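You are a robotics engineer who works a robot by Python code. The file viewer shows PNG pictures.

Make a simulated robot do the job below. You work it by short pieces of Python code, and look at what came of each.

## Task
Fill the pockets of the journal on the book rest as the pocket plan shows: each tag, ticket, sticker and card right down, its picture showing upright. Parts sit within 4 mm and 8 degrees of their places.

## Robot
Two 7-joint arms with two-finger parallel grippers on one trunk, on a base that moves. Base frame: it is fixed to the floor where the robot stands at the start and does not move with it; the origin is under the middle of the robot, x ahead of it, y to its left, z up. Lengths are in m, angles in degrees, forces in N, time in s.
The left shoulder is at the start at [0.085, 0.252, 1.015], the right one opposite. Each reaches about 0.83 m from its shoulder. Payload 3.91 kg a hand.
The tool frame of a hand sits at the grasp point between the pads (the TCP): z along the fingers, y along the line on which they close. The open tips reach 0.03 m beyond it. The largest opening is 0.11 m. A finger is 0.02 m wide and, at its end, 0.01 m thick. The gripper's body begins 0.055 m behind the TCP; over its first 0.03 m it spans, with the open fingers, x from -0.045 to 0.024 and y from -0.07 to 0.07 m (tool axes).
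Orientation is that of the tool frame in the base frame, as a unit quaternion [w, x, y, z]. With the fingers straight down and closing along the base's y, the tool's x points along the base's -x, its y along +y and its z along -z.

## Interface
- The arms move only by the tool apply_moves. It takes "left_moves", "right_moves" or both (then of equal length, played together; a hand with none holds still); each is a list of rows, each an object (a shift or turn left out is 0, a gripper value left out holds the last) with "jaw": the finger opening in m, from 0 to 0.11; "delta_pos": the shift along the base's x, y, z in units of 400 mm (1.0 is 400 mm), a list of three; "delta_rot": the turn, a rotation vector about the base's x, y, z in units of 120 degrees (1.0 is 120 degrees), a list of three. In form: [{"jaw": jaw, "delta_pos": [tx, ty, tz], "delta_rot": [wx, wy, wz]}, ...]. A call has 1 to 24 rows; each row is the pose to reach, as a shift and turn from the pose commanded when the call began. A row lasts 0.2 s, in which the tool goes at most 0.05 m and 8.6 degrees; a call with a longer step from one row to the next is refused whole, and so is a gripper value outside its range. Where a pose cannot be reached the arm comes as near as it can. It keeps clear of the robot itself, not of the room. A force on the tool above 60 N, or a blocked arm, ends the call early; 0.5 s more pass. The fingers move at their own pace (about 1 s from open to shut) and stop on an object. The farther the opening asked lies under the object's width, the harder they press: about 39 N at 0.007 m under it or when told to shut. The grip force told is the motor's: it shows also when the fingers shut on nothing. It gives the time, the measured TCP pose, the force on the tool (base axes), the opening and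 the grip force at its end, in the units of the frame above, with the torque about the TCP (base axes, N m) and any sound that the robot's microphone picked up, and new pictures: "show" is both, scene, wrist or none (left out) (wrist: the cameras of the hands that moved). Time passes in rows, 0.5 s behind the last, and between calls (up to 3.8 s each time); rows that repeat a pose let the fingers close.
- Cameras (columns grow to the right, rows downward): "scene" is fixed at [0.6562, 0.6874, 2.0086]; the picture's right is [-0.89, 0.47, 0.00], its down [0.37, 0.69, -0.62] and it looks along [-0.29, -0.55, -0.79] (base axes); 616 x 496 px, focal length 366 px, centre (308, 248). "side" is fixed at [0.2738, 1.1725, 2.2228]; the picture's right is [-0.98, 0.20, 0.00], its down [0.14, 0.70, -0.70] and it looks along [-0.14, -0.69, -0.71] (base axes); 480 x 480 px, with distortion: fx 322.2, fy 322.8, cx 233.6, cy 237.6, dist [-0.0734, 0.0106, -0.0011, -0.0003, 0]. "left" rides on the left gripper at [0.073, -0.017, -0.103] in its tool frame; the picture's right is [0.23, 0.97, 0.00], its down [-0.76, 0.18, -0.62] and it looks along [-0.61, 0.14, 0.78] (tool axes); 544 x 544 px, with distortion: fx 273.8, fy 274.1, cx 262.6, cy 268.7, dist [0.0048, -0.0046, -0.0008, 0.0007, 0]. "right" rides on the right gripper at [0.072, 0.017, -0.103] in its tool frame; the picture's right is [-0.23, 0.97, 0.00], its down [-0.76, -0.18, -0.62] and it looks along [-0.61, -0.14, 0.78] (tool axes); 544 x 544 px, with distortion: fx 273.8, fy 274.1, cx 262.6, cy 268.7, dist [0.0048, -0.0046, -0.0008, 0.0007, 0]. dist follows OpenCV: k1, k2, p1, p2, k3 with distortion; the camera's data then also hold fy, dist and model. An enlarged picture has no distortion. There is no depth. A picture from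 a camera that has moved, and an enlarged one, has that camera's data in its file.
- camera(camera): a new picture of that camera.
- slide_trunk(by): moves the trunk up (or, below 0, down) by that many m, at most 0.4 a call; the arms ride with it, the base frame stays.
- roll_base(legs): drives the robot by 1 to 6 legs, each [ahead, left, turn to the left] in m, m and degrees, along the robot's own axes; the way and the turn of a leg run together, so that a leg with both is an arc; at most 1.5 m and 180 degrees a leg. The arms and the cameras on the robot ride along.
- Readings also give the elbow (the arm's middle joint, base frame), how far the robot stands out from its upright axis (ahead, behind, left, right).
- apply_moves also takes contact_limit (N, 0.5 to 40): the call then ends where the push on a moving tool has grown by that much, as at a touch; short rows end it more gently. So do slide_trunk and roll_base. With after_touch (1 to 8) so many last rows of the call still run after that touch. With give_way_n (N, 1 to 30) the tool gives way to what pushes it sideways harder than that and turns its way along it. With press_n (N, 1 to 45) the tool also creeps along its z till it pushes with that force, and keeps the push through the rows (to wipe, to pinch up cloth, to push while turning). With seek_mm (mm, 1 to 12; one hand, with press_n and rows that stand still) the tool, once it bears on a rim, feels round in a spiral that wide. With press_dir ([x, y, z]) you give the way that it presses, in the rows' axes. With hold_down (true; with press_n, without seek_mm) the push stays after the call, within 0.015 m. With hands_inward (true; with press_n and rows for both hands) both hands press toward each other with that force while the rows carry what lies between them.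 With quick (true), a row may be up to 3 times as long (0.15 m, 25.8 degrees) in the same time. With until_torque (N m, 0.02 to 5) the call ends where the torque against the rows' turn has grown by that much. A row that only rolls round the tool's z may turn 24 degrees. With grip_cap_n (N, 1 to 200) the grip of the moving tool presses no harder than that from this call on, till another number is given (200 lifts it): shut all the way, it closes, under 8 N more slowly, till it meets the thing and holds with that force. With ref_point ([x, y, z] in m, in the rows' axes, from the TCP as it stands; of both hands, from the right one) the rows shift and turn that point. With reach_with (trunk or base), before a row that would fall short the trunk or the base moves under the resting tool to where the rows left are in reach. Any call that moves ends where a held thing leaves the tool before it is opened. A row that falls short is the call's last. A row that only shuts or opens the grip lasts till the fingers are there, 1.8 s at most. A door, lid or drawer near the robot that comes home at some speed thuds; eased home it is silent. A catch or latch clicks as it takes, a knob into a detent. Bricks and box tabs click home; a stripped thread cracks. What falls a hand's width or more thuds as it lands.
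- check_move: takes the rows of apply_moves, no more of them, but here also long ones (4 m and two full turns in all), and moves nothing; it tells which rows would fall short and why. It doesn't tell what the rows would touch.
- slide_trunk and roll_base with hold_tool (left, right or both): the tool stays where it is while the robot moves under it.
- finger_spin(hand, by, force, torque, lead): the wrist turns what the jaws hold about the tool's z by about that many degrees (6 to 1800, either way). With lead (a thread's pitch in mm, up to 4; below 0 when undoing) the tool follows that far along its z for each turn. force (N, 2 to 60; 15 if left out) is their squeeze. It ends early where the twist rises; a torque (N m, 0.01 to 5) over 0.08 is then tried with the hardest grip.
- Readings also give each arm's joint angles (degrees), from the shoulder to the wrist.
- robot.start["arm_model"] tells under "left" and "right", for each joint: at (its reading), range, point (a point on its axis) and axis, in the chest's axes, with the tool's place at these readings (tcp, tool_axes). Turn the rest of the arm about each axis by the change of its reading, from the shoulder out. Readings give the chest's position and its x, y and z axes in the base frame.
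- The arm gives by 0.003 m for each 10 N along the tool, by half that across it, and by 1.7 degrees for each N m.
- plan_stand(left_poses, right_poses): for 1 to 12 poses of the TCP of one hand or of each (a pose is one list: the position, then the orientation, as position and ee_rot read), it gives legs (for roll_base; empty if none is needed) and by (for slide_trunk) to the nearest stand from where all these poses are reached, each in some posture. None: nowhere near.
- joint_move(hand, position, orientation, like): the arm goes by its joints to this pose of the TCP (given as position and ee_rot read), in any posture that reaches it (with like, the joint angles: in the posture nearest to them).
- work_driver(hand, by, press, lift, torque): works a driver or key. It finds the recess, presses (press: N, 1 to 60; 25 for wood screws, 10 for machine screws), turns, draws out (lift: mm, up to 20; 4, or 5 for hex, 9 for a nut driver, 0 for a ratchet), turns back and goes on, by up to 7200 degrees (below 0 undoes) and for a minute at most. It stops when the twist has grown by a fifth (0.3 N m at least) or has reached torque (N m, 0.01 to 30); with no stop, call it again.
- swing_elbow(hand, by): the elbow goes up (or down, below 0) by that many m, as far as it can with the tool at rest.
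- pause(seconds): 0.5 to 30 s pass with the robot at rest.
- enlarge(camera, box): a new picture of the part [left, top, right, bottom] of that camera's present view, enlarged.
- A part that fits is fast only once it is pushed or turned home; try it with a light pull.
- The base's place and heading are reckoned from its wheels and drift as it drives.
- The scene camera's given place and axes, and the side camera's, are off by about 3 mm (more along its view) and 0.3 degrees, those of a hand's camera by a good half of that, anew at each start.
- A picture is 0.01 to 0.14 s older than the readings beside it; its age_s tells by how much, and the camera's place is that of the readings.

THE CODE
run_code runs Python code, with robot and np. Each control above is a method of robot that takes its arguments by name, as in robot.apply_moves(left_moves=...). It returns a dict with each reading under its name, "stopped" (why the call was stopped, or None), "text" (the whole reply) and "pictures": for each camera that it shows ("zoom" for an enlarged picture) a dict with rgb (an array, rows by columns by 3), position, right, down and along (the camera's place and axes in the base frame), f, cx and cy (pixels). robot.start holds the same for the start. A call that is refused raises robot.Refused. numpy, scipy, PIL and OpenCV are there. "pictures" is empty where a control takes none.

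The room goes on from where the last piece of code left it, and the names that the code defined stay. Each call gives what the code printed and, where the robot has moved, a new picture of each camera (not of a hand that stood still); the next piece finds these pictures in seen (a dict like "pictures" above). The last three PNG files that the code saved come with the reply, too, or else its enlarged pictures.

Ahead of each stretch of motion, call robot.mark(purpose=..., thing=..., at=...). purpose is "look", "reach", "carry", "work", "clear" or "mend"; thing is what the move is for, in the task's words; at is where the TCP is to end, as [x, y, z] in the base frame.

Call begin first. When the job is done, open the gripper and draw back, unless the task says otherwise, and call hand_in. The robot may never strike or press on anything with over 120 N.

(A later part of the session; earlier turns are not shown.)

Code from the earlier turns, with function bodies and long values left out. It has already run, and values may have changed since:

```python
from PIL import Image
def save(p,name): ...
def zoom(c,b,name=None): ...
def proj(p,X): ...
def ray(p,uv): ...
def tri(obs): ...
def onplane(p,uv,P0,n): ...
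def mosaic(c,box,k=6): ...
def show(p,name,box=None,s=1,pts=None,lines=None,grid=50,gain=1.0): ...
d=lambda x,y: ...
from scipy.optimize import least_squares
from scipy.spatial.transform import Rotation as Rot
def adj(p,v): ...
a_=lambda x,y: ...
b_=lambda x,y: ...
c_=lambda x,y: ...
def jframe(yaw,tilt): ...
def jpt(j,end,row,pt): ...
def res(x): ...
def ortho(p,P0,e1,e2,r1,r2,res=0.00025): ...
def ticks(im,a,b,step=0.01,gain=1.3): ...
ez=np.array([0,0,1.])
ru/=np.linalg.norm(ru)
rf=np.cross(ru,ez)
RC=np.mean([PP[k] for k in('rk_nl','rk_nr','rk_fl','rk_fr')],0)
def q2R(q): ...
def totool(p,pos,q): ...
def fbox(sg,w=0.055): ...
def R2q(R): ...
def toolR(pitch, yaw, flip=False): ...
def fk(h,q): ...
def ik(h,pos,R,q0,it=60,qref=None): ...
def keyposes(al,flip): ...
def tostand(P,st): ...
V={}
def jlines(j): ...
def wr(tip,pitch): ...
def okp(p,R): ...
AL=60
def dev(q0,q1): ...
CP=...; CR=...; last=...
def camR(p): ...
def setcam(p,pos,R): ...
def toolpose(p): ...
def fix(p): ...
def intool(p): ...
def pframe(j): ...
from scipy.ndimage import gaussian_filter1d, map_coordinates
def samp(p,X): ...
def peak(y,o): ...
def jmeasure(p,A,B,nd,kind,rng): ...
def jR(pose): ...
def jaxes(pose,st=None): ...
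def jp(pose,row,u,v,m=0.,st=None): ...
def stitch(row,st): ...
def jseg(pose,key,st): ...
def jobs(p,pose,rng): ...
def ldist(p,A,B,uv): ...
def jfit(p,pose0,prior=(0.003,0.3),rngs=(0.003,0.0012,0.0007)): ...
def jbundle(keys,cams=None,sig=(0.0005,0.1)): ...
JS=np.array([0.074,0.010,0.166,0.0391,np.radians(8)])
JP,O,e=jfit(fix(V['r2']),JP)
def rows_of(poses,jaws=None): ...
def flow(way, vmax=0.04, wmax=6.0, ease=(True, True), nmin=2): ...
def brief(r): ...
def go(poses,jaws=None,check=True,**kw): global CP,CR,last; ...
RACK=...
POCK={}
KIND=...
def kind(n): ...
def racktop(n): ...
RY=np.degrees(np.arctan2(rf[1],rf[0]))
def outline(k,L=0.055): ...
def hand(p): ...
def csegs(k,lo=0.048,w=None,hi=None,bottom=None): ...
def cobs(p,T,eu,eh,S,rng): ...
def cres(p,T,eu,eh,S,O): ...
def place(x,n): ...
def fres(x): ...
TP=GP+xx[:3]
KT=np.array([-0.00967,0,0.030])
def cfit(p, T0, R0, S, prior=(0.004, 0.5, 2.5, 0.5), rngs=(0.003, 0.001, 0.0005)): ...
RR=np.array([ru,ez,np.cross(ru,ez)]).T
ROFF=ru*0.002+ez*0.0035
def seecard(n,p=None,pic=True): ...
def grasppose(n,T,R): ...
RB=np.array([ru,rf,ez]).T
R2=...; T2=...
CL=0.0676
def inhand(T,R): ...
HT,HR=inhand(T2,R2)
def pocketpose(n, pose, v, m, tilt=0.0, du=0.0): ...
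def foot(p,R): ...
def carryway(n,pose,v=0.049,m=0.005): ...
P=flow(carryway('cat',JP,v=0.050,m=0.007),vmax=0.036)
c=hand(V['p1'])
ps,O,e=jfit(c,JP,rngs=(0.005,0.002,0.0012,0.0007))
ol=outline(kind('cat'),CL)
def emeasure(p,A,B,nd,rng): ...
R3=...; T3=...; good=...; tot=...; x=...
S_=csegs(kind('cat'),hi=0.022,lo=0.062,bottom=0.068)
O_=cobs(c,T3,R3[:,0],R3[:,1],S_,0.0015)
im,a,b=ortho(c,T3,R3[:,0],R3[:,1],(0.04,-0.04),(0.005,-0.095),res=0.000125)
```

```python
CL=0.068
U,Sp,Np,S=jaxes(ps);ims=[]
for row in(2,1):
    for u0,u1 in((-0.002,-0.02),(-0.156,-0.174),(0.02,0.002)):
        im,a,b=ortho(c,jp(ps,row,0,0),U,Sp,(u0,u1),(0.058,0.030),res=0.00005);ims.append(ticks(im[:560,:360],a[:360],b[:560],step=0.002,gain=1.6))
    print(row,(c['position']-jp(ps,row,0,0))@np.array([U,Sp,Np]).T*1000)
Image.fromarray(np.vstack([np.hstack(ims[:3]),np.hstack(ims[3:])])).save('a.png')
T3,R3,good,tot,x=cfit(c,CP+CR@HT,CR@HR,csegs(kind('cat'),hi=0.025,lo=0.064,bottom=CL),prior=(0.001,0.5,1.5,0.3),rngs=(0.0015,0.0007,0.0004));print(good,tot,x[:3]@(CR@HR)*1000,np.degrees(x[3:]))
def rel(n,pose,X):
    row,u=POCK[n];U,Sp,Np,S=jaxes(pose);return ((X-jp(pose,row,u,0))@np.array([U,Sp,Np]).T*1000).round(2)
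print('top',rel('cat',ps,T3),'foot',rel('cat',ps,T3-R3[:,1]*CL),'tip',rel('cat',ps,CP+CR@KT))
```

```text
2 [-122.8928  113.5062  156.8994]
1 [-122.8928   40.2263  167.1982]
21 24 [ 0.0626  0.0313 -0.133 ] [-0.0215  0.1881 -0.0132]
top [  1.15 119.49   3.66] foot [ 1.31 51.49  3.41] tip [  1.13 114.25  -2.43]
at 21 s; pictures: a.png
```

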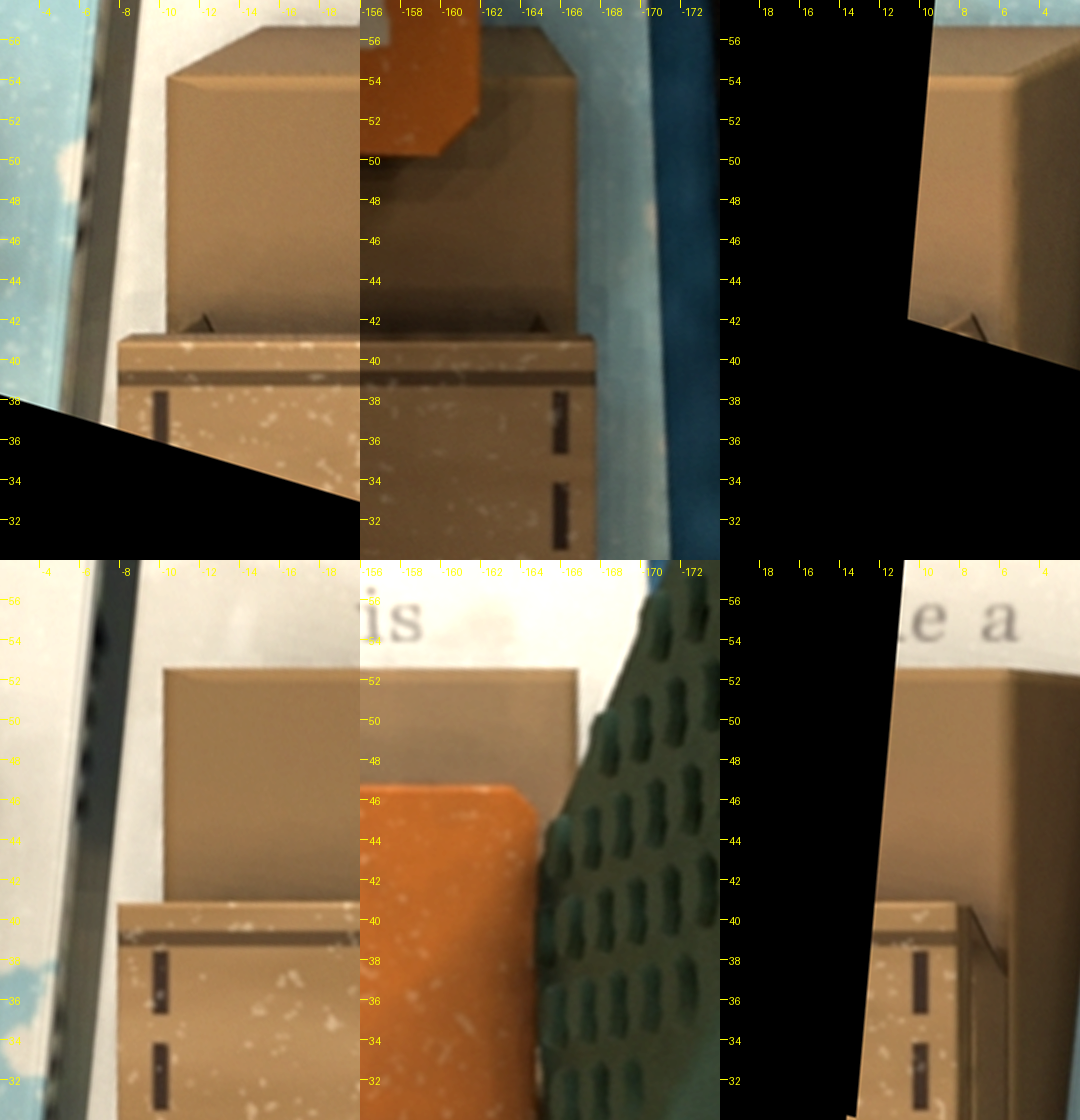

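```python
HT,HR=inhand(T3,R3);JP=ps.copy()
def insertway(n,pose,vend):
    return [pocketpose(n,pose,0.0465,-0.0022,tilt=1.3),pocketpose(n,pose,0.040,-0.0026,tilt=1.3),pocketpose(n,pose,vend,-0.0019,tilt=0.6)]
P=flow(insertway('cat',ps,0.018),vmax=0.006)
for p,R in P: print(rel('cat',ps,foot(p,R)),rel('cat',ps,p+R@HT),rel('cat',ps,p+R@KT))
robot.mark(purpose='carry',thing='the cat card',at=[float(v) for v in P[-1][0]])
r=go(P,contact_limit=3)
V['i1']=mosaic('right',[150,60,544,300],k=4);c=hand(V['i1'])
ps2,O,e=jfit(c,ps,rngs=(0.002,0.0012,0.0007));print('journal',(ps2[:3]-ps[:3])@np.array(jaxes(JP)[:3]).T*1000,np.degrees(ps2[3:]),len(O),e)
T4,R4,good,tot,x=cfit(c,CP+CR@HT,CR@HR,csegs(kind('cat'),hi=0.024,lo=0.042),prior=(0.0005,0.5,1.5,0.3),rngs=(0.0015,0.0007,0.0004));print(good,tot,x[:3]@(CR@HR)*1000,np.degrees(x[3:]))
print('top',rel('cat',ps2,T4),'foot',rel('cat',ps2,T4-R4[:,1]*CL))
show(c,'a',s=0.6,gain=1.4,grid=0)
```

```text
[ 1.03 50.91  2.28] [  0.91 118.91   2.8 ] [  0.89 113.69  -3.3 ]
[ 0.36 48.89 -0.56] [  0.32 116.88   0.68] [  0.26 111.72  -5.48]
[-0.05 44.31 -2.6 ] [ -0.05 112.29  -1.05] [ -0.11 107.16  -7.24]
[-0.   38.76 -2.64] [ -0.   106.74  -1.1 ] [ -0.07 101.62  -7.29]
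[-0.   33.18 -2.72] [ -0.   101.17  -1.27] [-0.07 96.03 -7.45]
[-0.   27.56 -2.59] [-0.   95.55 -1.34] [-0.07 90.4  -7.5 ]
[-0.   22.37 -2.29] [-0.   90.36 -1.31] [-0.07 85.18 -7.45]
[-0.   19.14 -2.01] [-0.   87.13 -1.23] [-0.07 81.94 -7.35]
[-0.  18.  -1.9] [-0.   86.   -1.19] [-0.07 80.8  -7.31]
t 23.4 stop None pos [0.8411, -0.2311, 0.9261] F [-0.2, 0.4, -0.4] w 0.0448 grip 5.9 q [38.0, 47.1, -31.2, 88.6, 39.2, -58.6, 24.4] trunk [-0.511, 0.003]
  > right joints allow a turn about the tool's z of: [220.0, -260.0]
journal [ 0.5459  1.0116 -0.0247] [ 6.5062 61.8876 -0.3429] 21 0.15941370085562415
19 20 [ 0.0835 -0.0867 -0.5005] [ 0.9886 -0.0314  0.0119]
top [-0.57 84.71 -0.97] foot [-0.47 16.71 -0.31]
at 23 s; pictures: scene, right, side, a.png
```

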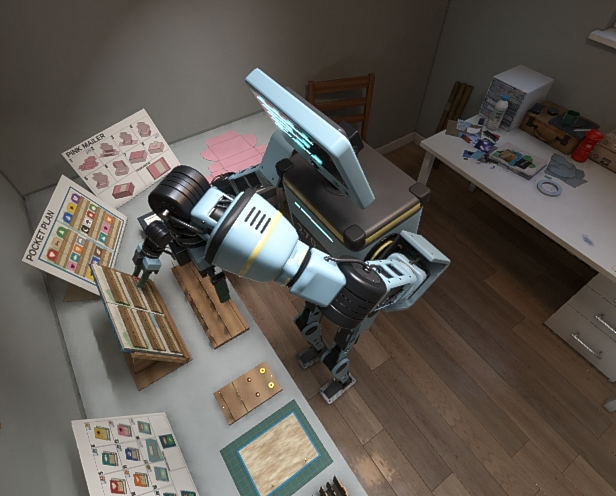

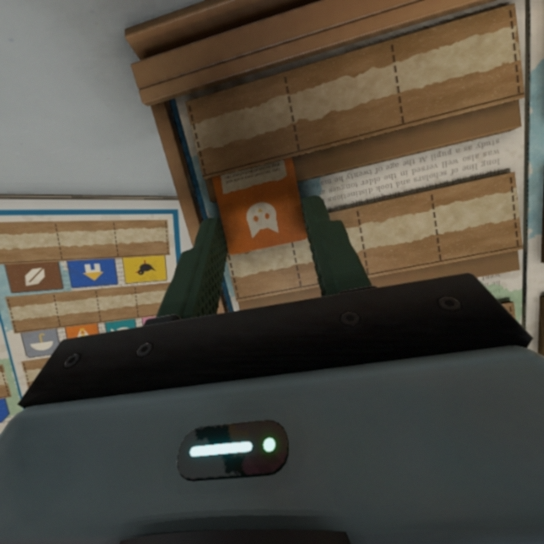

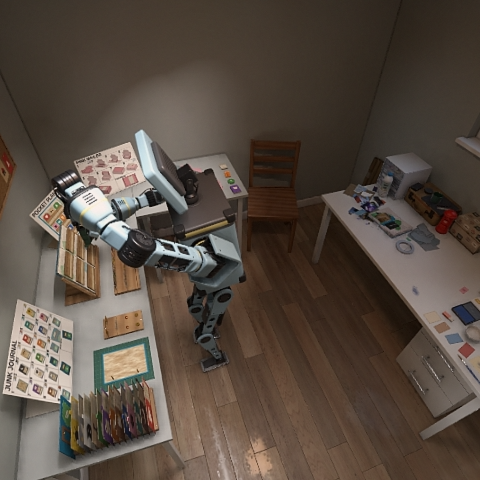

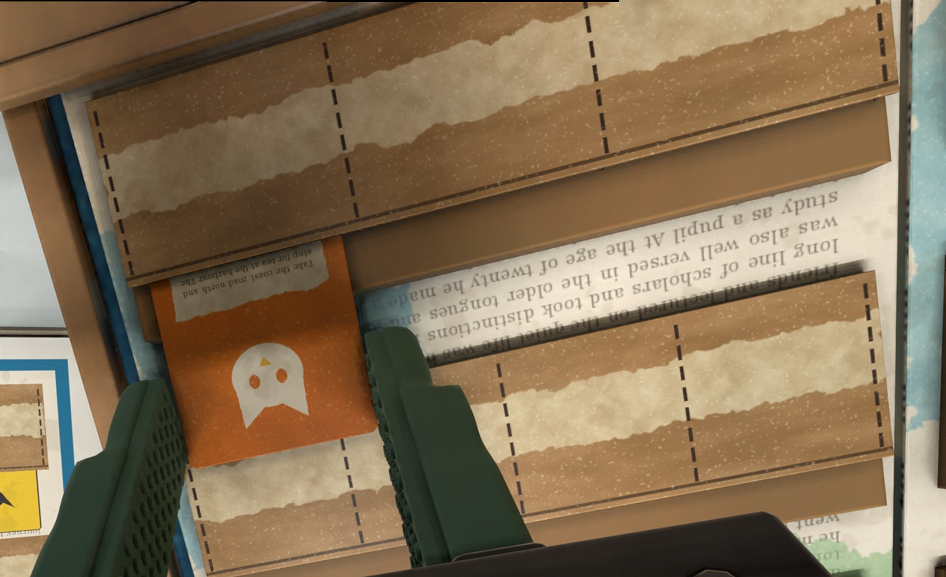

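```python
robot.mark(purpose='clear',thing='the cat card',at=[float(v) for v in CP])
r=go([(CP,CR)],[0.052])
V['i2']=mosaic('right',[150,60,544,300],k=4);c=hand(V['i2'])
ps3,O,e=jfit(c,ps2,rngs=(0.002,0.0012,0.0007));print('journal',(ps3[:3]-ps2[:3])@np.array(jaxes(JP)[:3]).T*1000,np.degrees(ps3[3:]),len(O),e)
U,Sp,Np,S=jaxes(ps3)
im,a,b=ortho(c,jp(ps3,2,-0.14,0,-0.002),U,Sp,(0.045,-0.045),(0.095,0.02),res=0.000125);Image.fromarray(ticks(im,a,b,step=0.005,gain=1.5)).save('a.png')
```

```text
t 24.0 stop None pos [0.8412, -0.2311, 0.9261] F [0.0, 0.4, 0.0] w 0.0515 grip 0.0 q [38.1, 47.1, -31.2, 88.6, 39.2, -58.5, 24.4] trunk [-0.511, 0.003]
  > right joints allow a turn about the tool's z of: [220.0, -260.0]
journal [ 0.0025 -0.0279  0.056 ] [ 6.4938 61.9239 -0.3643] 23 0.16716264864569172
at 24 s; pictures: scene, right, side, a.png
```

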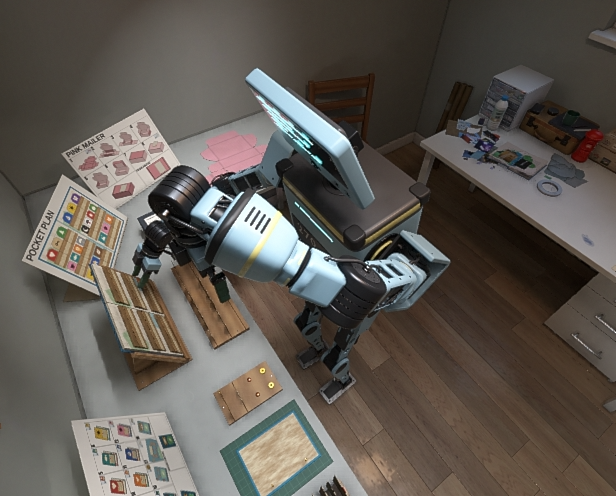

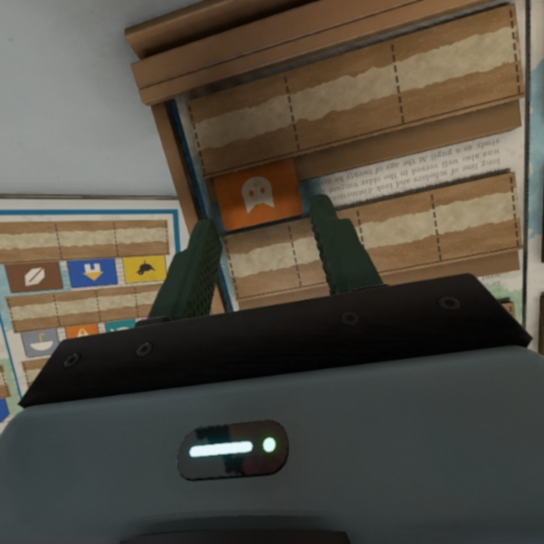

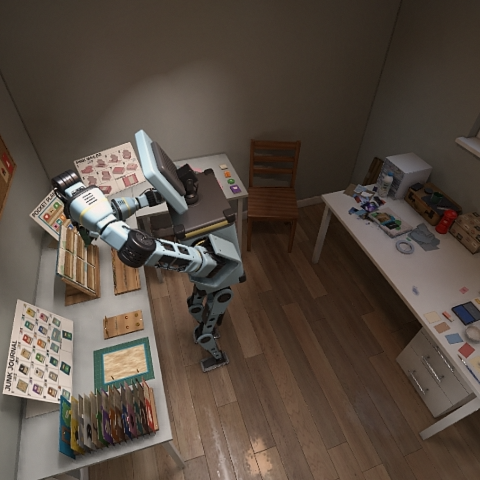

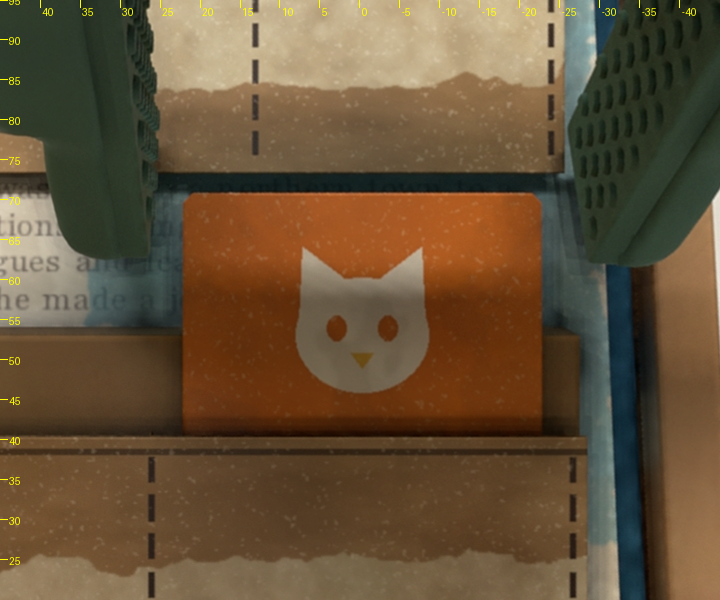

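```python
JP=ps3.copy();DONE=['cat'];LOG={}
ROFF=ru*0.002+ez*0.0037-rf*0.0005
def tight(n):
    row,u=RACK[n];return [m for m in RACK if m not in DONE and m!=n and RACK[m][0]==row and abs(RACK[m][1]-u)==56 and kind(m)['w']>0.04 and kind(n)['w']>0.04]
def reach(n,prev=None,al=None,dry=False):
    global AL
    if al: AL=al
    U,Sp,Np,S=jaxes(JP);K0=CP+CR@KT;R1=toolR(AL,RY);K1=racktop(n)+ROFF+ez*0.015+rf*0.003
    du=(K1-K0)@ru;sl=lambda t:Rot.from_rotvec(Rot.from_matrix(R1@CR.T).as_rotvec()*t).as_matrix()@CR
    Ka=K0+Np*0.028+Sp*0.004;Kc=K1+ez*0.028+rf*0.006-ru*du*0.02
    Kb=(Ka+Kc)/2;Kb[2]=max(Kb[2],K1[2]+0.048)
    P=flow([(Ka,sl(0.02)),(Kb,sl(0.5)),(Kc,sl(0.99)),(K1,R1)],vmax=0.042)
    jaw=kind(n)['w']+(0.0016 if tight(n) else 0.006)
    if dry: print(np.array([RB.T@(p+R@KT-RC-ROFF) for p,R in P])*1000);return
    robot.mark(purpose='clear',thing='the %s'%prev,at=[float(v) for v in P[2][0]]) if False else None
    robot.mark(purpose='reach',thing=NAME[n],at=[float(v) for v in P[-1][0]])
    go(P,[None,None]+[jaw]*(len(P)-2))
    return seecard(n)
NAME={n:'the %s %s'%(n,['tag','ticket','card'][POCK[n][0]]) for n in POCK}
def seecard(n,p=None,pic=True):
    if p is None: p=mosaic('right',[190,75,330,250],k=4)
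    V['pre']=p;c=hand(p);T0=racktop(n)-rf*0.0008+ROFF
    T,R,good,tot,x=cfit(c,T0,RR,csegs(kind(n)),prior=(0.003,0.5,2.5,0.3),rngs=(0.0025,0.001,0.0005))
    print(n,'good',good,'/',tot,'top u,f,z',((T-T0)@RB*1000).round(2),'at rack',((T-R[:,1]*0.0536-T0)@rf*1000).round(2),'lean,yaw,roll',np.degrees(x[3:]).round(2))
    if pic:
        ol=outline(kind(n));show(c,'a',lines=[T+ol[:,:1]*R[:,0]+ol[:,1:]*R[:,1]],s=0.6,gain=1.6,grid=0)
    return T,R,good
reach('fish',dry=True)
T,R,good=reach('fish')
```

```text
[[-142.1473  188.0275   95.7282]
 [-140.3791  164.8043  105.4589]
 [-120.7051  131.5099  111.2772]
 [ -90.5417  103.5652  114.708 ]
 [ -59.1265   76.8154  116.3759]
 [ -30.7428   46.896   116.2798]
 [  -2.9812   16.5021  114.0507]
 [  24.5669  -13.7701  109.389 ]
 [  49.3857  -42.4183   99.4275]
 [  55.3977  -50.8928   77.554 ]
 [  56.      -52.       68.6   ]]
t 26.7 stop None pos [0.5675, -0.0606, 0.8944] F [0.2, 0.0, 0.9] w 0.0385 grip 0.0 q [-6.9, 38.1, -40.6, 133.2, -34.7, -62.9, 64.5] trunk [-0.511, 0.003]
  > right joints allow a turn about the tool's z of: [100.0, -300.0]
fish good 12 / 20 top u,f,z [-1.94 -3.63 -0.22] at rack 21.41 lean,yaw,roll [-27.86  -0.04  -0.33]
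at 27 s; pictures: scene, right, side, a.png
```

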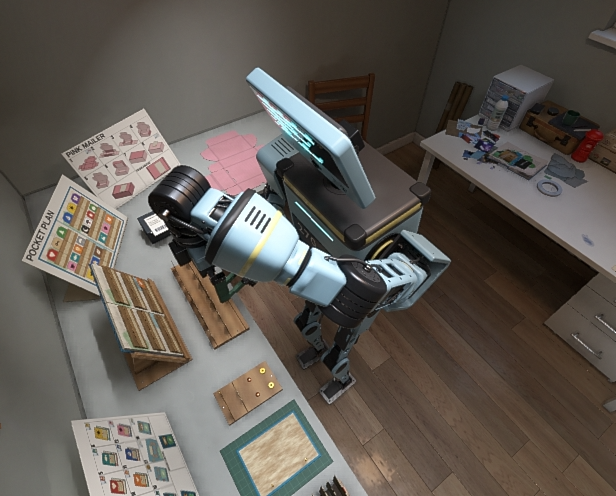

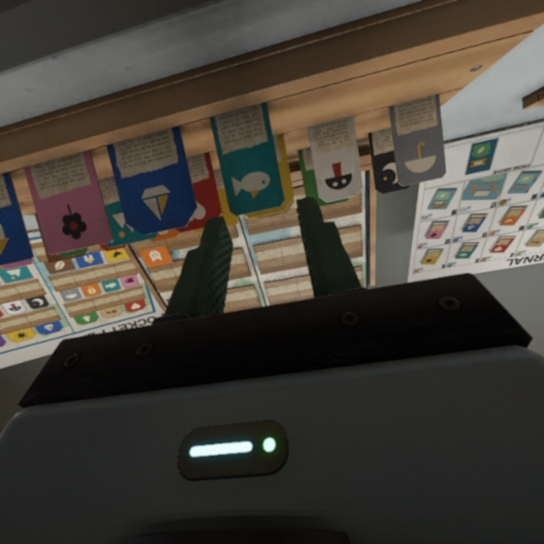

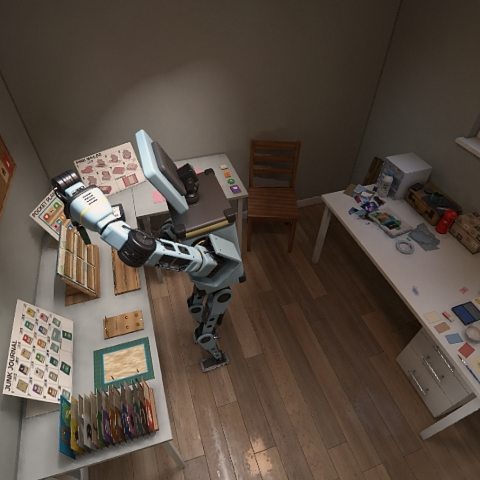

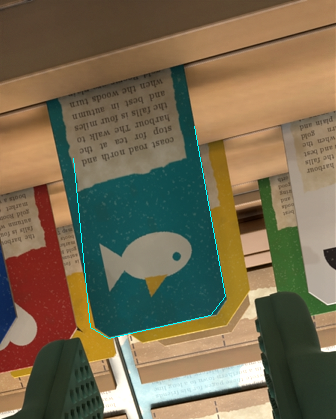

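```python
def irls(f,x,nobs,it=4):
    w=np.ones(nobs)
    for i in range(it):
        x=least_squares(lambda x:f(x)*np.r_[w,np.ones(len(f0)-nobs)],x,x_scale=0.001).x if (f0:=f(x)) is not None else x
        e=f(x)[:nobs];c=max(1.0,4.0/(i+1));w=1/np.sqrt(1+(e/c)**2)
    return x
def cfit(p,T0,R0,S,prior=(0.004,0.5,2.5,0.5),rngs=(0.003,0.001,0.0005)):
    def pl(x):
        R=R0@Rot.from_rotvec(x[3:]).as_matrix();return T0+x[:3],R[:,0],R[:,1]
    x=np.zeros(6)
    for rng in rngs:
        O=cobs(p,*pl(x),S,rng)
        if rng>0.0016: O=[(i,uv) for i,uv in O if S[i,1,1]>-0.032]
        f=lambda x:np.r_[cres(p,*pl(x),S,O)/0.4,x[:3]/prior[0],x[3:]/np.radians([prior[2],prior[3],prior[1]])]
        x=irls(f,x,len(O))
    e=cres(p,*pl(x),S,O)
    return T0+x[:3],R0@Rot.from_rotvec(x[3:]).as_matrix(),int((abs(e)<0.7).sum()),len(S),x
T,R,good=seecard('fish',V['pre'])
PW=mosaic('right',[0,60,450,270],k=4)
for m in('boat','flower','umbrella','mushroom'):
    seecard(m,PW,pic=False)
T,R,good=seecard('fish',PW,pic=False)
im,a,b=ortho(hand(PW),T,R[:,0],R[:,1],(0.03,-0.15),(0.006,-0.066),res=0.000125);Image.fromarray(ticks(im,a,b,gain=1.8)).save('a.png')
```

```text
fish good 19 / 20 top u,f,z [-2.03  3.03 -0.71] at rack 2.45 lean,yaw,roll [0.62 0.   0.07]
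boat good 19 / 20 top u,f,z [-2.34 -0.19 -1.12] at rack 0.85 lean,yaw,roll [-1.11 -0.01  0.38]
flower good 16 / 20 top u,f,z [-1.64 -1.38 -0.9 ] at rack 0.65 lean,yaw,roll [-2.17  0.02 -0.33]
umbrella good 16 / 20 top u,f,z [-2.82 -0.41 -0.49] at rack -0.6 lean,yaw,roll [0.2  0.01 0.67]
mushroom good 19 / 20 top u,f,z [-2.04  0.64 -0.26] at rack 0.23 lean,yaw,roll [0.44 0.01 0.38]
fish good 19 / 20 top u,f,z [-2.01  3.02 -0.71] at rack 2.49 lean,yaw,roll [0.56 0.   0.05]
at 27 s; pictures: a.png
```

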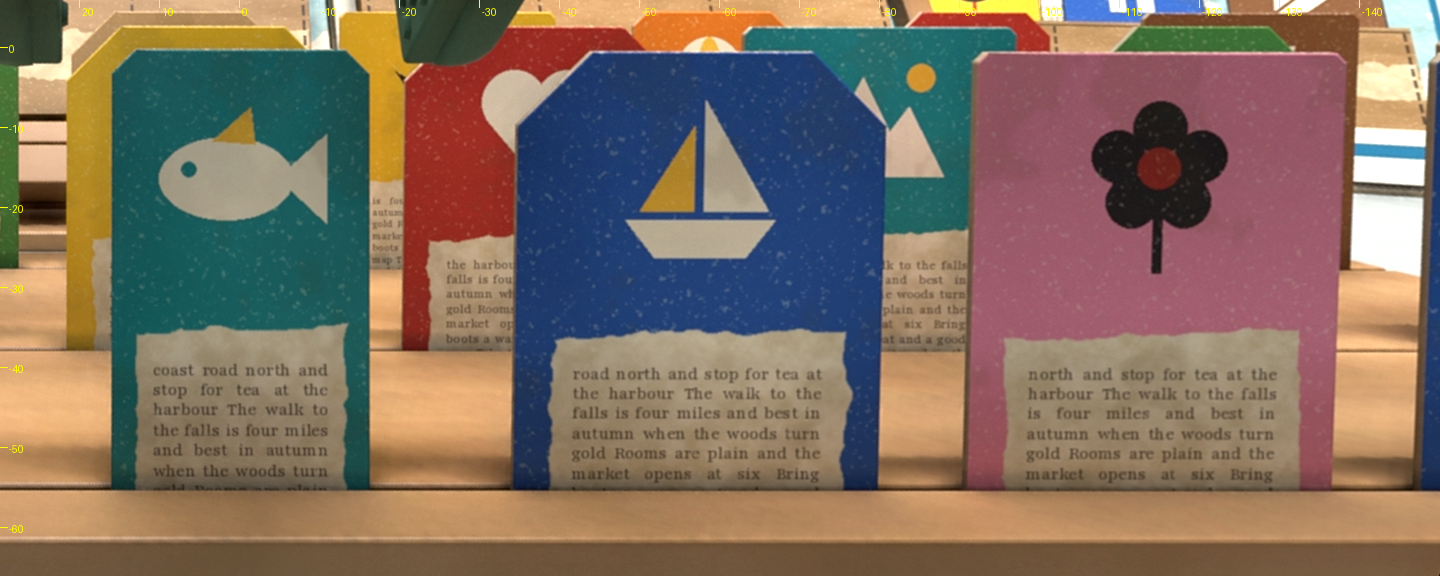

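```python
def emeasure(p,A,B,nd,rng):
    o=np.arange(-rng-0.0008,rng+0.00081,0.00005);t=np.linspace(0,1,24)
    im,ok=samp(p,A+t[:,None,None]*(B-A)+o[None,:,None]*nd)
    if not ok.all(): return None
    raw=np.median(im,0);gr=gaussian_filter1d(np.log(raw+8),3,axis=0,order=1);lum=gr.mean(1,keepdims=True)
    y=np.sqrt(lum[:,0]**2+4*((gr-lum)**2).sum(1));yl=np.linalg.norm(gaussian_filter1d(raw,2,axis=0,order=1),axis=1)
    th=max(0.010,0.3*y[16:-16].max())
    for i in range(16,len(y)-16):
        if y[i]>=th and y[i]>=y[i-5:i+6].max():
            pk=peak(yl[i-4:i+5],o[i-4:i+5])
            return None if pk is None else (proj(p,(A+B)/2+pk*nd),y[i])
    return None
for m in('boat','flower','umbrella','mushroom'):
    seecard(m,PW,pic=False)
T,R,good=seecard('fish',V['pre'])
```

```text
boat good 15 / 20 top u,f,z [-2.15 -0.62 -1.04] at rack 0.1 lean,yaw,roll [-0.77 -0.01  0.57]
flower good 19 / 20 top u,f,z [-1.79 -1.1  -0.95] at rack 0.56 lean,yaw,roll [-1.77  0.03 -0.19]
umbrella good 17 / 20 top u,f,z [-3.07 -0.98 -0.41] at rack -1.33 lean,yaw,roll [0.37 0.02 0.52]
mushroom good 17 / 20 top u,f,z [-1.87  1.22 -0.37] at rack 0.6 lean,yaw,roll [ 0.66 -0.    0.25]
fish good 17 / 20 top u,f,z [-1.93  2.09 -0.9 ] at rack 1.09 lean,yaw,roll [1.07 0.01 0.14]
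at 27 s; pictures: a.png
```

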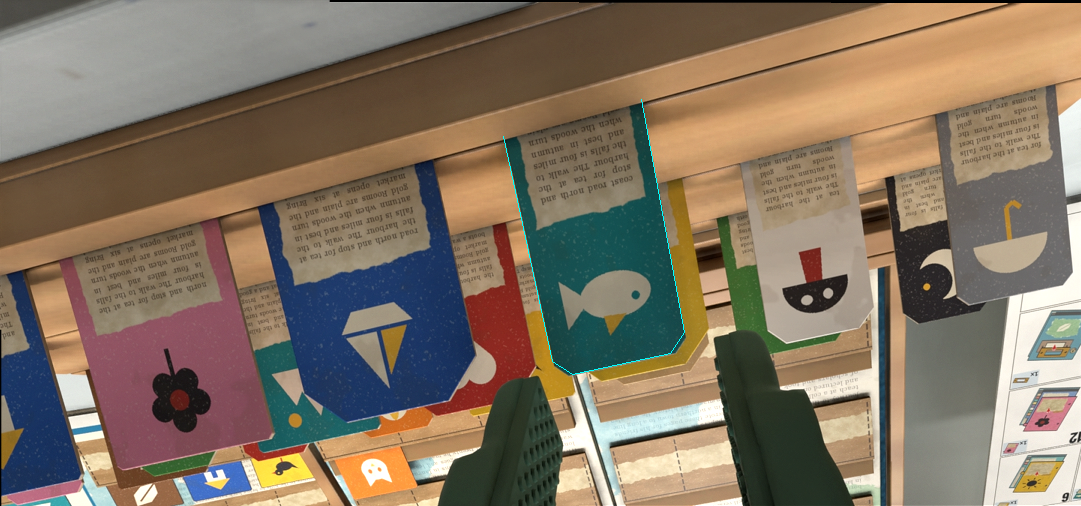

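```python
KIND[1]['ch']=0.003;KIND[1]['hc']=-0.006;PD=0.0042
def grasppose(n,T,R,du=0.):
    k=kind(n);K=T+R[:,1]*k['hc']+R[:,2]*(0.0006+PD)
    return K+ru*du,toolR(AL,RY)
def grasp(n,T,R,du=0.,ref=None,**kw):
    global HT,HR
    K,Rh=grasppose(n,T,R,du);K0=CP+CR@KT
    if ref: Ta=seecard(ref,mosaic('right',[90,75,330,270],k=4),pic=False)[0]
    P=flow([(np.r_[K[:2],K0[2]-0.007],Rh),(K,Rh)],vmax=0.011)
    robot.mark(purpose='reach',thing=NAME[n],at=[float(v) for v in P[-1][0]])
    r=go(P+[P[-1]],[None]*len(P)+[0.0],grip_cap_n=5,**kw)
    if r['stopped']: return False
    return held(n,T,R,ref,Ta if ref else None)
def held(n,T,R,ref=None,Ta=None):
    global HT,HR
    p=mosaic('right',[90 if ref else 190,90,330,280],k=4);V['held']=p;c=hand(p)
    if ref: print('hand error u,f,z',((Ta-seecard(ref,p,pic=False)[0])@RB*1000).round(2))
    T2,R2,good,tot,x=cfit(c,T,R,csegs(kind(n),hi=0.026 if POCK[n][0] else 0.033,lo=0.05),prior=(0.001,0.5,0.7,0.3),rngs=(0.0015,0.0007,0.0004))
    HT,HR=inhand(T2,R2);print('held',good,'/',tot,((T2-T)@RB*1000).round(2),np.degrees(x[3:]).round(2),'tip in card',((KT-HT)@HR*1000).round(2),'y',round(HT[1]*1000,2))
    ol=outline(kind(n));show(c,'b',lines=[T2+ol[:,:1]*R2[:,0]+ol[:,1:]*R2[:,1]],s=0.6,gain=1.6,grid=0)
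    return good>=12 and abs(last['right_width']-kind(n)['w'])<0.001
def carryway(n,pose,v=0.049,m=0.003):
    K0=CP+CR@KT;K1,R1=pocketpose(n,pose,v,m,tilt=1.0);row=RACK[n][0];U,Sp,Np,S=jaxes(pose)
    du=(K1-K0)@ru;dz=K1[2]-K0[2]
    sl=lambda t:Rot.from_rotvec(Rot.from_matrix(R1@CR.T).as_rotvec()*t).as_matrix()@CR
    way=[(K0+(CR@HR[:,1])*0.021,CR)]
    if row<2: way+=[(K0+ez*0.062+rf*0.014+ru*du*0.04,sl(0.15)),(K0+ez*max(0.088,0.07+dz*0.22)+rf*0.058+ru*du*0.25,sl(0.45))]
    else: way+=[(K0+ez*max(0.068,0.05+dz*0.2)+rf*0.020+ru*du*0.1,sl(0.25))]
    return way+[(K1+Np*0.030+Sp*0.008-U*du*0.03,sl(0.97)),(K1,R1)]
def lookj(n,pic='c'):
    global JP,HT,HR
    p=mosaic('right',[60,10,500,300],k=4);V['j']=p;c=hand(p)
    ps,O,e=jfit(c,JP,prior=(0.003,0.4),rngs=(0.004,0.002,0.0012,0.0007))
    print('journal',((ps[:3]-JP[:3])@np.array(jaxes(JP)[:3]).T*1000).round(2),np.degrees(ps[3:]).round(2),len(O),round(e,2))
    T3,R3,good,tot,x=cfit(c,CP+CR@HT,CR@HR,csegs(kind(n),hi=0.026 if POCK[n][0] else 0.033,lo=0.064,bottom=CL),prior=(0.001,0.5,1.0,0.3),rngs=(0.0015,0.0007,0.0004))
    print('card',good,'/',tot,(x[:3]@(CR@HR)*1000).round(2),np.degrees(x[3:]).round(2))
    HT,HR=inhand(T3,R3);JP=ps
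    print('top',rel(n,ps,T3),'foot',rel(n,ps,T3-R3[:,1]*CL),'tip in card',((KT-HT)@HR*1000).round(2))
    ol=outline(kind(n),CL)
    if pic: show(c,pic,lines=[T3+ol[:,:1]*R3[:,0]+ol[:,1:]*R3[:,1]]+[jseg(ps,k,JS) for k,uv in O],s=0.5,gain=1.4,grid=0)
    return len(O)>=12 and e<0.35 and good>=16
def carry(n):
    P=flow(carryway(n,JP),vmax=0.038)
    robot.mark(purpose='carry',thing=NAME[n],at=[float(v) for v in P[-1][0]])
    r=go(P)
    return r['stopped'] is None and lookj(n)
ok=grasp('fish',T,R,ref='boat')
if ok: print(carry('fish'))
```

```text
boat good 16 / 20 top u,f,z [-2.02 -0.86 -1.08] at rack 0.4 lean,yaw,roll [-1.35  0.01  0.23]
t 29.2 stop None pos [0.5723, -0.0638, 0.8719] F [-0.4, 0.7, 0.4] w 0.0316 grip 4.4 q [-7.5, 37.4, -40.3, 129.1, -36.5, -59.3, 66.8] trunk [-0.511, 0.003]
  > right joints allow a turn about the tool's z of: [110.0, -300.0]
boat good 16 / 20 top u,f,z [-1.42 -1.22 -0.73] at rack 0.1 lean,yaw,roll [-1.42 -0.01  0.14]
hand error u,f,z [-0.6   0.37 -0.34]
held 20 / 20 [ 0.07 -0.22  0.52] [ 0.2  -0.01 -0.73] tip in card [ 0.01 -6.49  5.05] y 0.06
t 32.3 stop None pos [0.8511, 0.0201, 1.0207] F [-0.5, 0.7, -0.5] w 0.0317 grip 5.0 q [50.5, 13.6, -33.5, 90.8, 11.5, -84.0, 33.9] trunk [-0.511, 0.003]
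  > right joints allow a turn about the tool's z of: [110.0, -280.0]
journal [-0.82  0.35 -0.8 ] [ 6.29 61.99 -0.08] 25 0.15
card 24 / 24 [ 0.06  0.02 -0.28] [-0.83 -0.07  0.03]
top [  1.23 116.44   4.88] foot [ 1.13 48.47  2.78] tip in card [-0.04 -6.59  5.23]
True
at 32 s; pictures: scene, right, side, b.png, c.png
```

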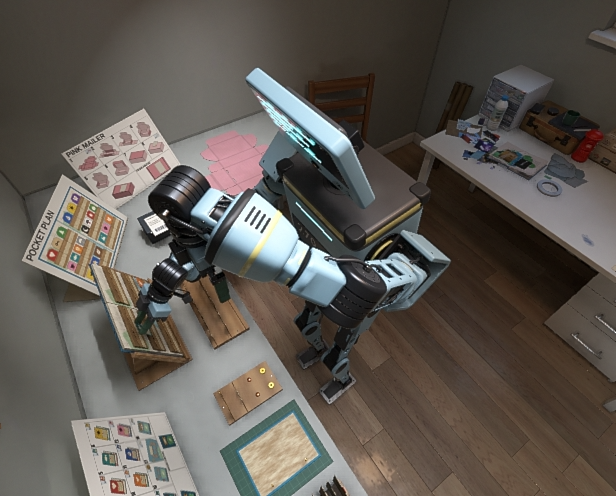

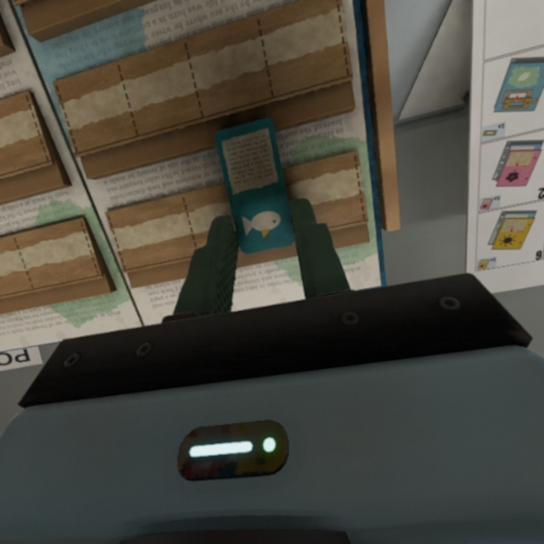

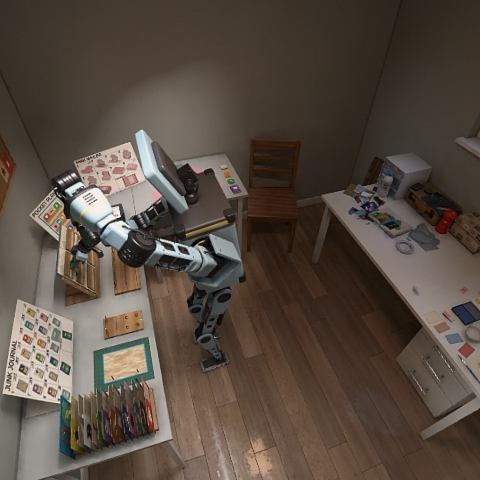

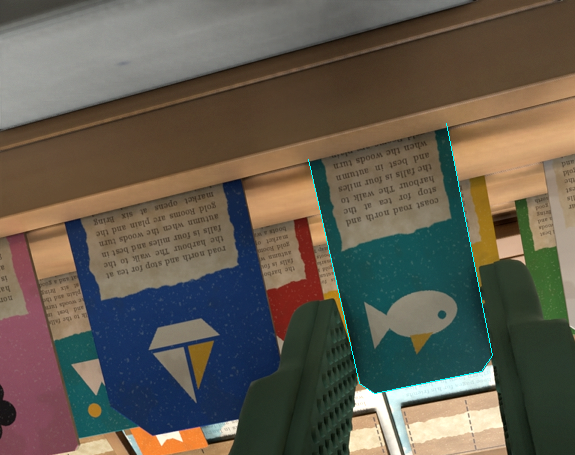

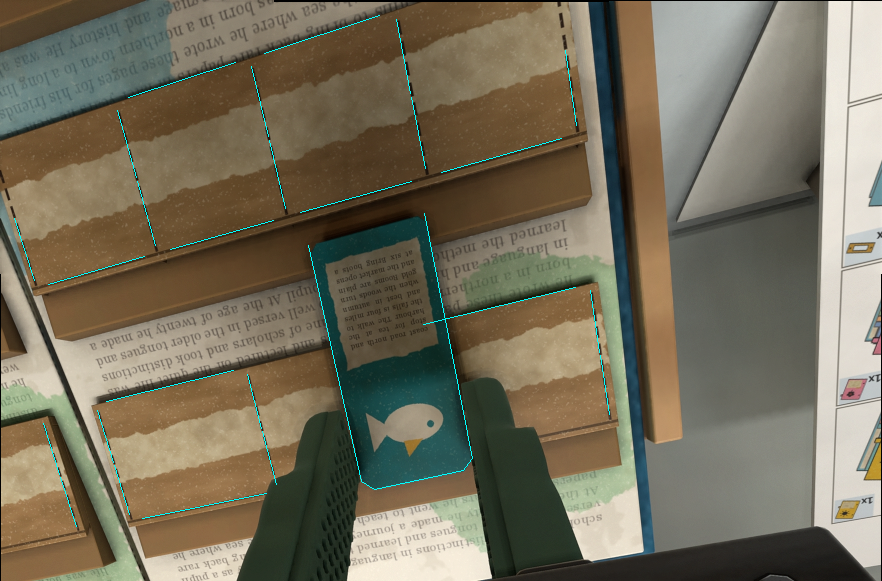

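```python
def neighbours(n):
    row,u=POCK[n];return [m for m in DONE if POCK[m][0]==row and abs(POCK[m][1]-u)<0.055 and m!=n]
def seated(n,c,pose):
    row,u=POCK[n];U,Sp,Np,S=jaxes(pose);R0=np.array([U,Sp,-Np]).T;T0=jp(pose,row,u,0.071,-0.002)
    S_=csegs(kind(n),lo=0.027)
    T,R,good,tot,x=cfit(c,T0,R0,S_,prior=(0.0015,1.5,0.1,0.1),rngs=(0.003,0.001,0.0005))
    T=onplane(c,proj(c,T),T0,Np)
    return rel(n,pose,T),round(float(np.degrees(x[5])),2),good,tot
def insert(n,vend=None):
    global JP
    tip=(KT-HT)@HR;hlow=tip[1]-np.tan(np.radians(AL))*(tip[2]+0.0006)
    if vend is None: vend=(0.003-hlow+0.003-(0.003 if POCK[n][0]==0 else 0)) if neighbours(n) else 0.012
    P=flow(insertway(n,JP,vend),vmax=0.006)
    robot.mark(purpose='carry',thing=NAME[n],at=[float(v) for v in P[-1][0]])
    r=go(P+[P[-1]],[None]*len(P)+[kind(n)['w']+0.0055],contact_limit=3)
    p=mosaic('right',[100,30,460,290],k=4);V['i']=p;c=hand(p)
    ps,O,e=jfit(c,JP,rngs=(0.0025,0.0012,0.0007));print('vend',round(vend*1000,1),'journal',((ps[:3]-JP[:3])@np.array(jaxes(JP)[:3]).T*1000).round(2),len(O),round(e,2))
    s=seated(n,c,ps);print(n,'seated',s);LOG[n]=s
    U,Sp,Np,S=jaxes(ps);im,a,b=ortho(c,jp(ps,POCK[n][0],POCK[n][1],0,-0.002),U,Sp,(0.07,-0.07),(0.1,0.02),res=0.00025);Image.fromarray(ticks(im,a,b,gain=1.5)).save('d.png')
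    ok=r['stopped'] is None and abs(s[0][1]-71)<1 and abs(s[0][0])<2.5 and s[2]>=10
    if ok: DONE.append(n);JP=ps
    return ok
print(insert('fish'))
```

```text
t 34.9 stop None pos [0.8444, 0.0173, 0.9842] F [0.2, 0.0, -0.5] w 0.0377 grip 0.1 q [47.0, 14.0, -33.9, 89.8, 10.5, -80.8, 34.4] trunk [-0.511, 0.003]
  > right joints allow a turn about the tool's z of: [110.0, -280.0]
vend 12.0 journal [ 0.69  1.51 -0.14] 17 0.16
fish seated (array([-0.46, 70.9 , -2.  ]), -0.02, 20, 20)
True
at 35 s; pictures: scene, right, side, d.png
```

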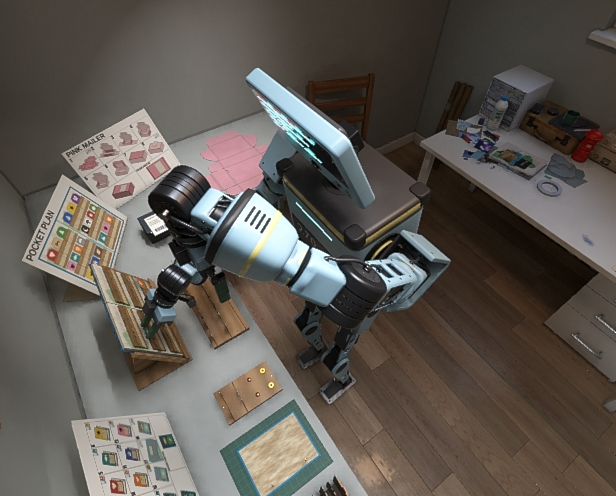

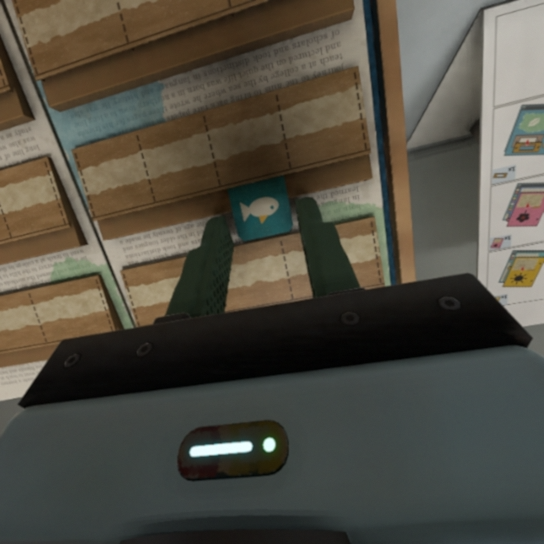

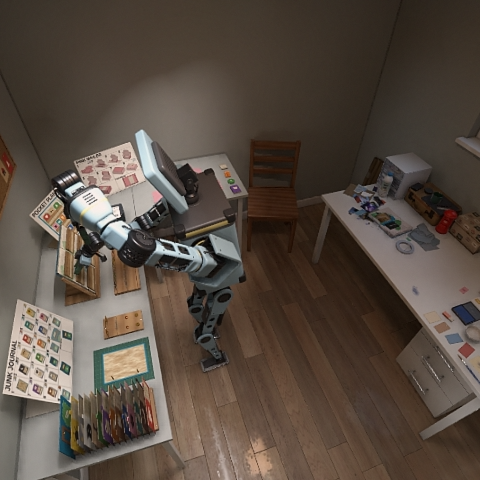

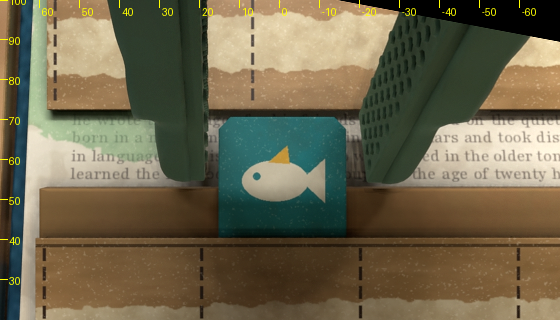

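```python
ROFF=ru*0.0003+ez*0.003-rf*0.0005
def reach(n,al=None,dry=False):
    global AL
    if al: AL=al
    U,Sp,Np,S=jaxes(JP);K0=CP+CR@KT;R1=toolR(AL,RY);K1=racktop(n)+ROFF+ez*0.014+rf*(0.005 if POCK[n][0]==1 else 0.003)
    tg=tight(n)
    if tg: K1=K1+ru*np.sign(RACK[n][1]-RACK[tg[0]][1])*0.0011
    du=(K1-K0)@ru;sl=lambda t:Rot.from_rotvec(Rot.from_matrix(R1@CR.T).as_rotvec()*t).as_matrix()@CR
    Ka=K0+Np*0.028+Sp*0.004;Kc=K1+ez*0.024
    Kb=(Ka+Kc)/2;Kb[2]=max(Kb[2],K1[2]+0.052)
    Kd=Kc+(Kb-Kc)*0.25;Kd[2]=max(Kd[2],Kc[2]+0.018)
    P=flow([(Ka,sl(0.02)),(Kb,sl(0.55)),(Kd,sl(0.93)),(Kc,R1),(K1,R1)],vmax=0.040)
    jaw=kind(n)['w']+(0.003 if tg else 0.006)
    if dry: print(np.array([RB.T@(p+R@KT-RC-ROFF) for p,R in P])*1000);return
    robot.mark(purpose='reach',thing=NAME[n],at=[float(v) for v in P[-1][0]])
    go(P,[None,None]+[jaw]*(len(P)-2))
    if not tg: return seecard(n)
    p=mosaic('right',[90,75,430,270],k=4);T,R,good=seecard(n,p);Tn,Rn,gn=seecard(tg[0],p,pic=False)
    print('gap to',tg[0],round(abs((T-Tn)@ru)*1000-45,2))
    return T,R,good
reach('boat',dry=True)
T,R,good=reach('boat')
```

```text
[[107.5256 222.7908 155.5971]
 [107.2339 203.8279 164.5577]
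 [100.2079 171.3393 159.9754]
 [ 86.2136 139.6462 149.7071]
 [ 70.2575 109.3435 138.3031]
 [ 54.9993  77.9841 128.5396]
 [ 41.24    44.8208 122.3777]
 [ 27.4001  11.4378 117.0864]
 [ 13.7208 -21.5576 109.1062]
 [  1.8702 -50.1421  95.9392]
 [  1.1    -52.      75.1795]
 [  1.1    -52.      67.6   ]]
t 37.8 stop None pos [0.5756, -0.12, 0.8921] F [-1.2, 0.6, -0.1] w 0.048 grip 0.0 q [-16.9, 42.7, -26.4, 133.8, -29.6, -52.4, 64.0] trunk [-0.511, 0.003]
  > right joints allow a turn about the tool's z of: [140.0, -280.0]
boat good 18 / 20 top u,f,z [ 1.46 -1.45  0.71] at rack -0.37 lean,yaw,roll [-1.16 -0.01  0.13]
flower good 18 / 20 top u,f,z [ 2.13 -2.64  0.7 ] at rack -1.6 lean,yaw,roll [-1.11 -0.04  0.1 ]
gap to flower 10.34
at 38 s; pictures: scene, right, side, a.png
```

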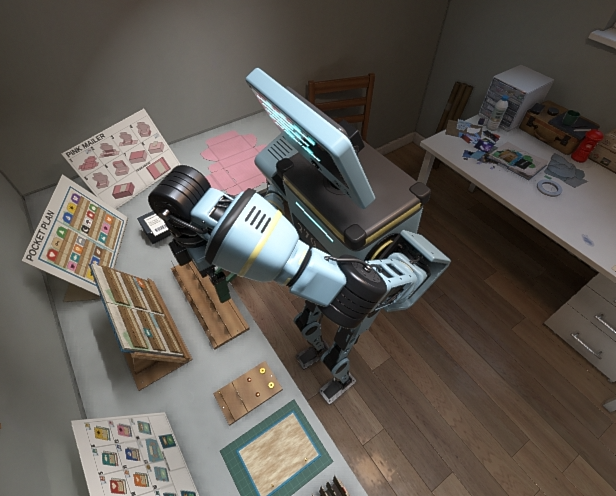

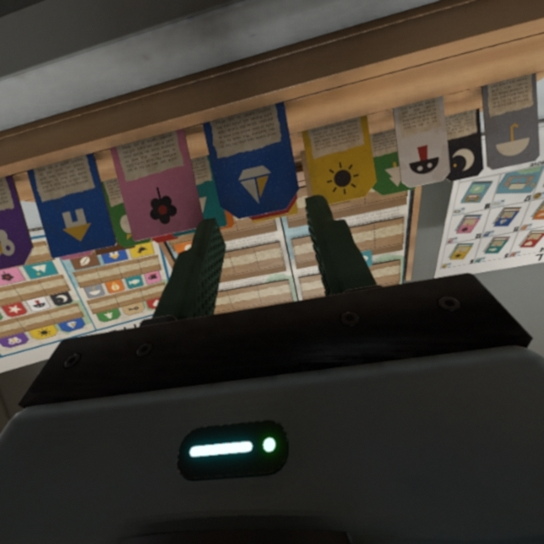

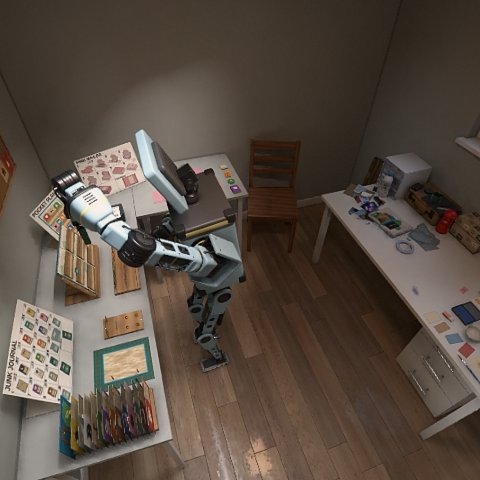

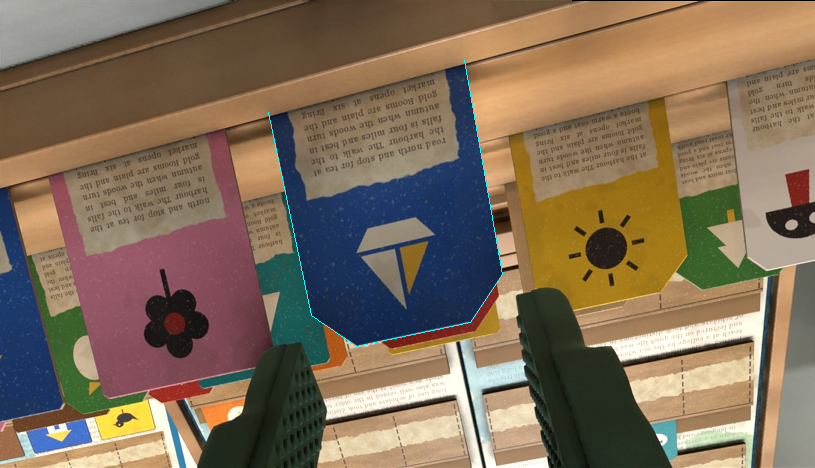

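```python
PD=0.0039
def tightdu(n,c=0.0003):
    tg=tight(n)
    return np.sign(RACK[n][1]-RACK[tg[0]][1])*((last['right_width']-kind(n)['w'])/2-c) if tg else 0.
ok=grasp('boat',T,R,du=tightdu('boat'),ref='flower',contact_limit=2.5);print(ok)
```

```text
flower good 18 / 20 top u,f,z [ 2.12 -2.64  0.7 ] at rack -1.59 lean,yaw,roll [-1.13 -0.04  0.1 ]
t 40.5 stop None pos [0.573, -0.118, 0.8676] F [-0.1, 0.3, 0.2] w 0.0448 grip 4.3 q [-17.6, 40.4, -26.8, 129.5, -32.9, -48.9, 65.6] trunk [-0.511, 0.003]
  > right joints allow a turn about the tool's z of: [140.0, -280.0]
flower good 10 / 20 top u,f,z [-6.48 11.23  0.82] at rack 12.85 lean,yaw,roll [-1.73  0.2  -0.05]
hand error u,f,z [  8.6  -13.87  -0.13]
held 20 / 20 [ 1.19  0.78 -0.81] [-0.52  0.02 -0.03] tip in card [  0.02 -10.71   3.64] y -0.04
True
at 41 s; pictures: scene, right, side, b.png
```

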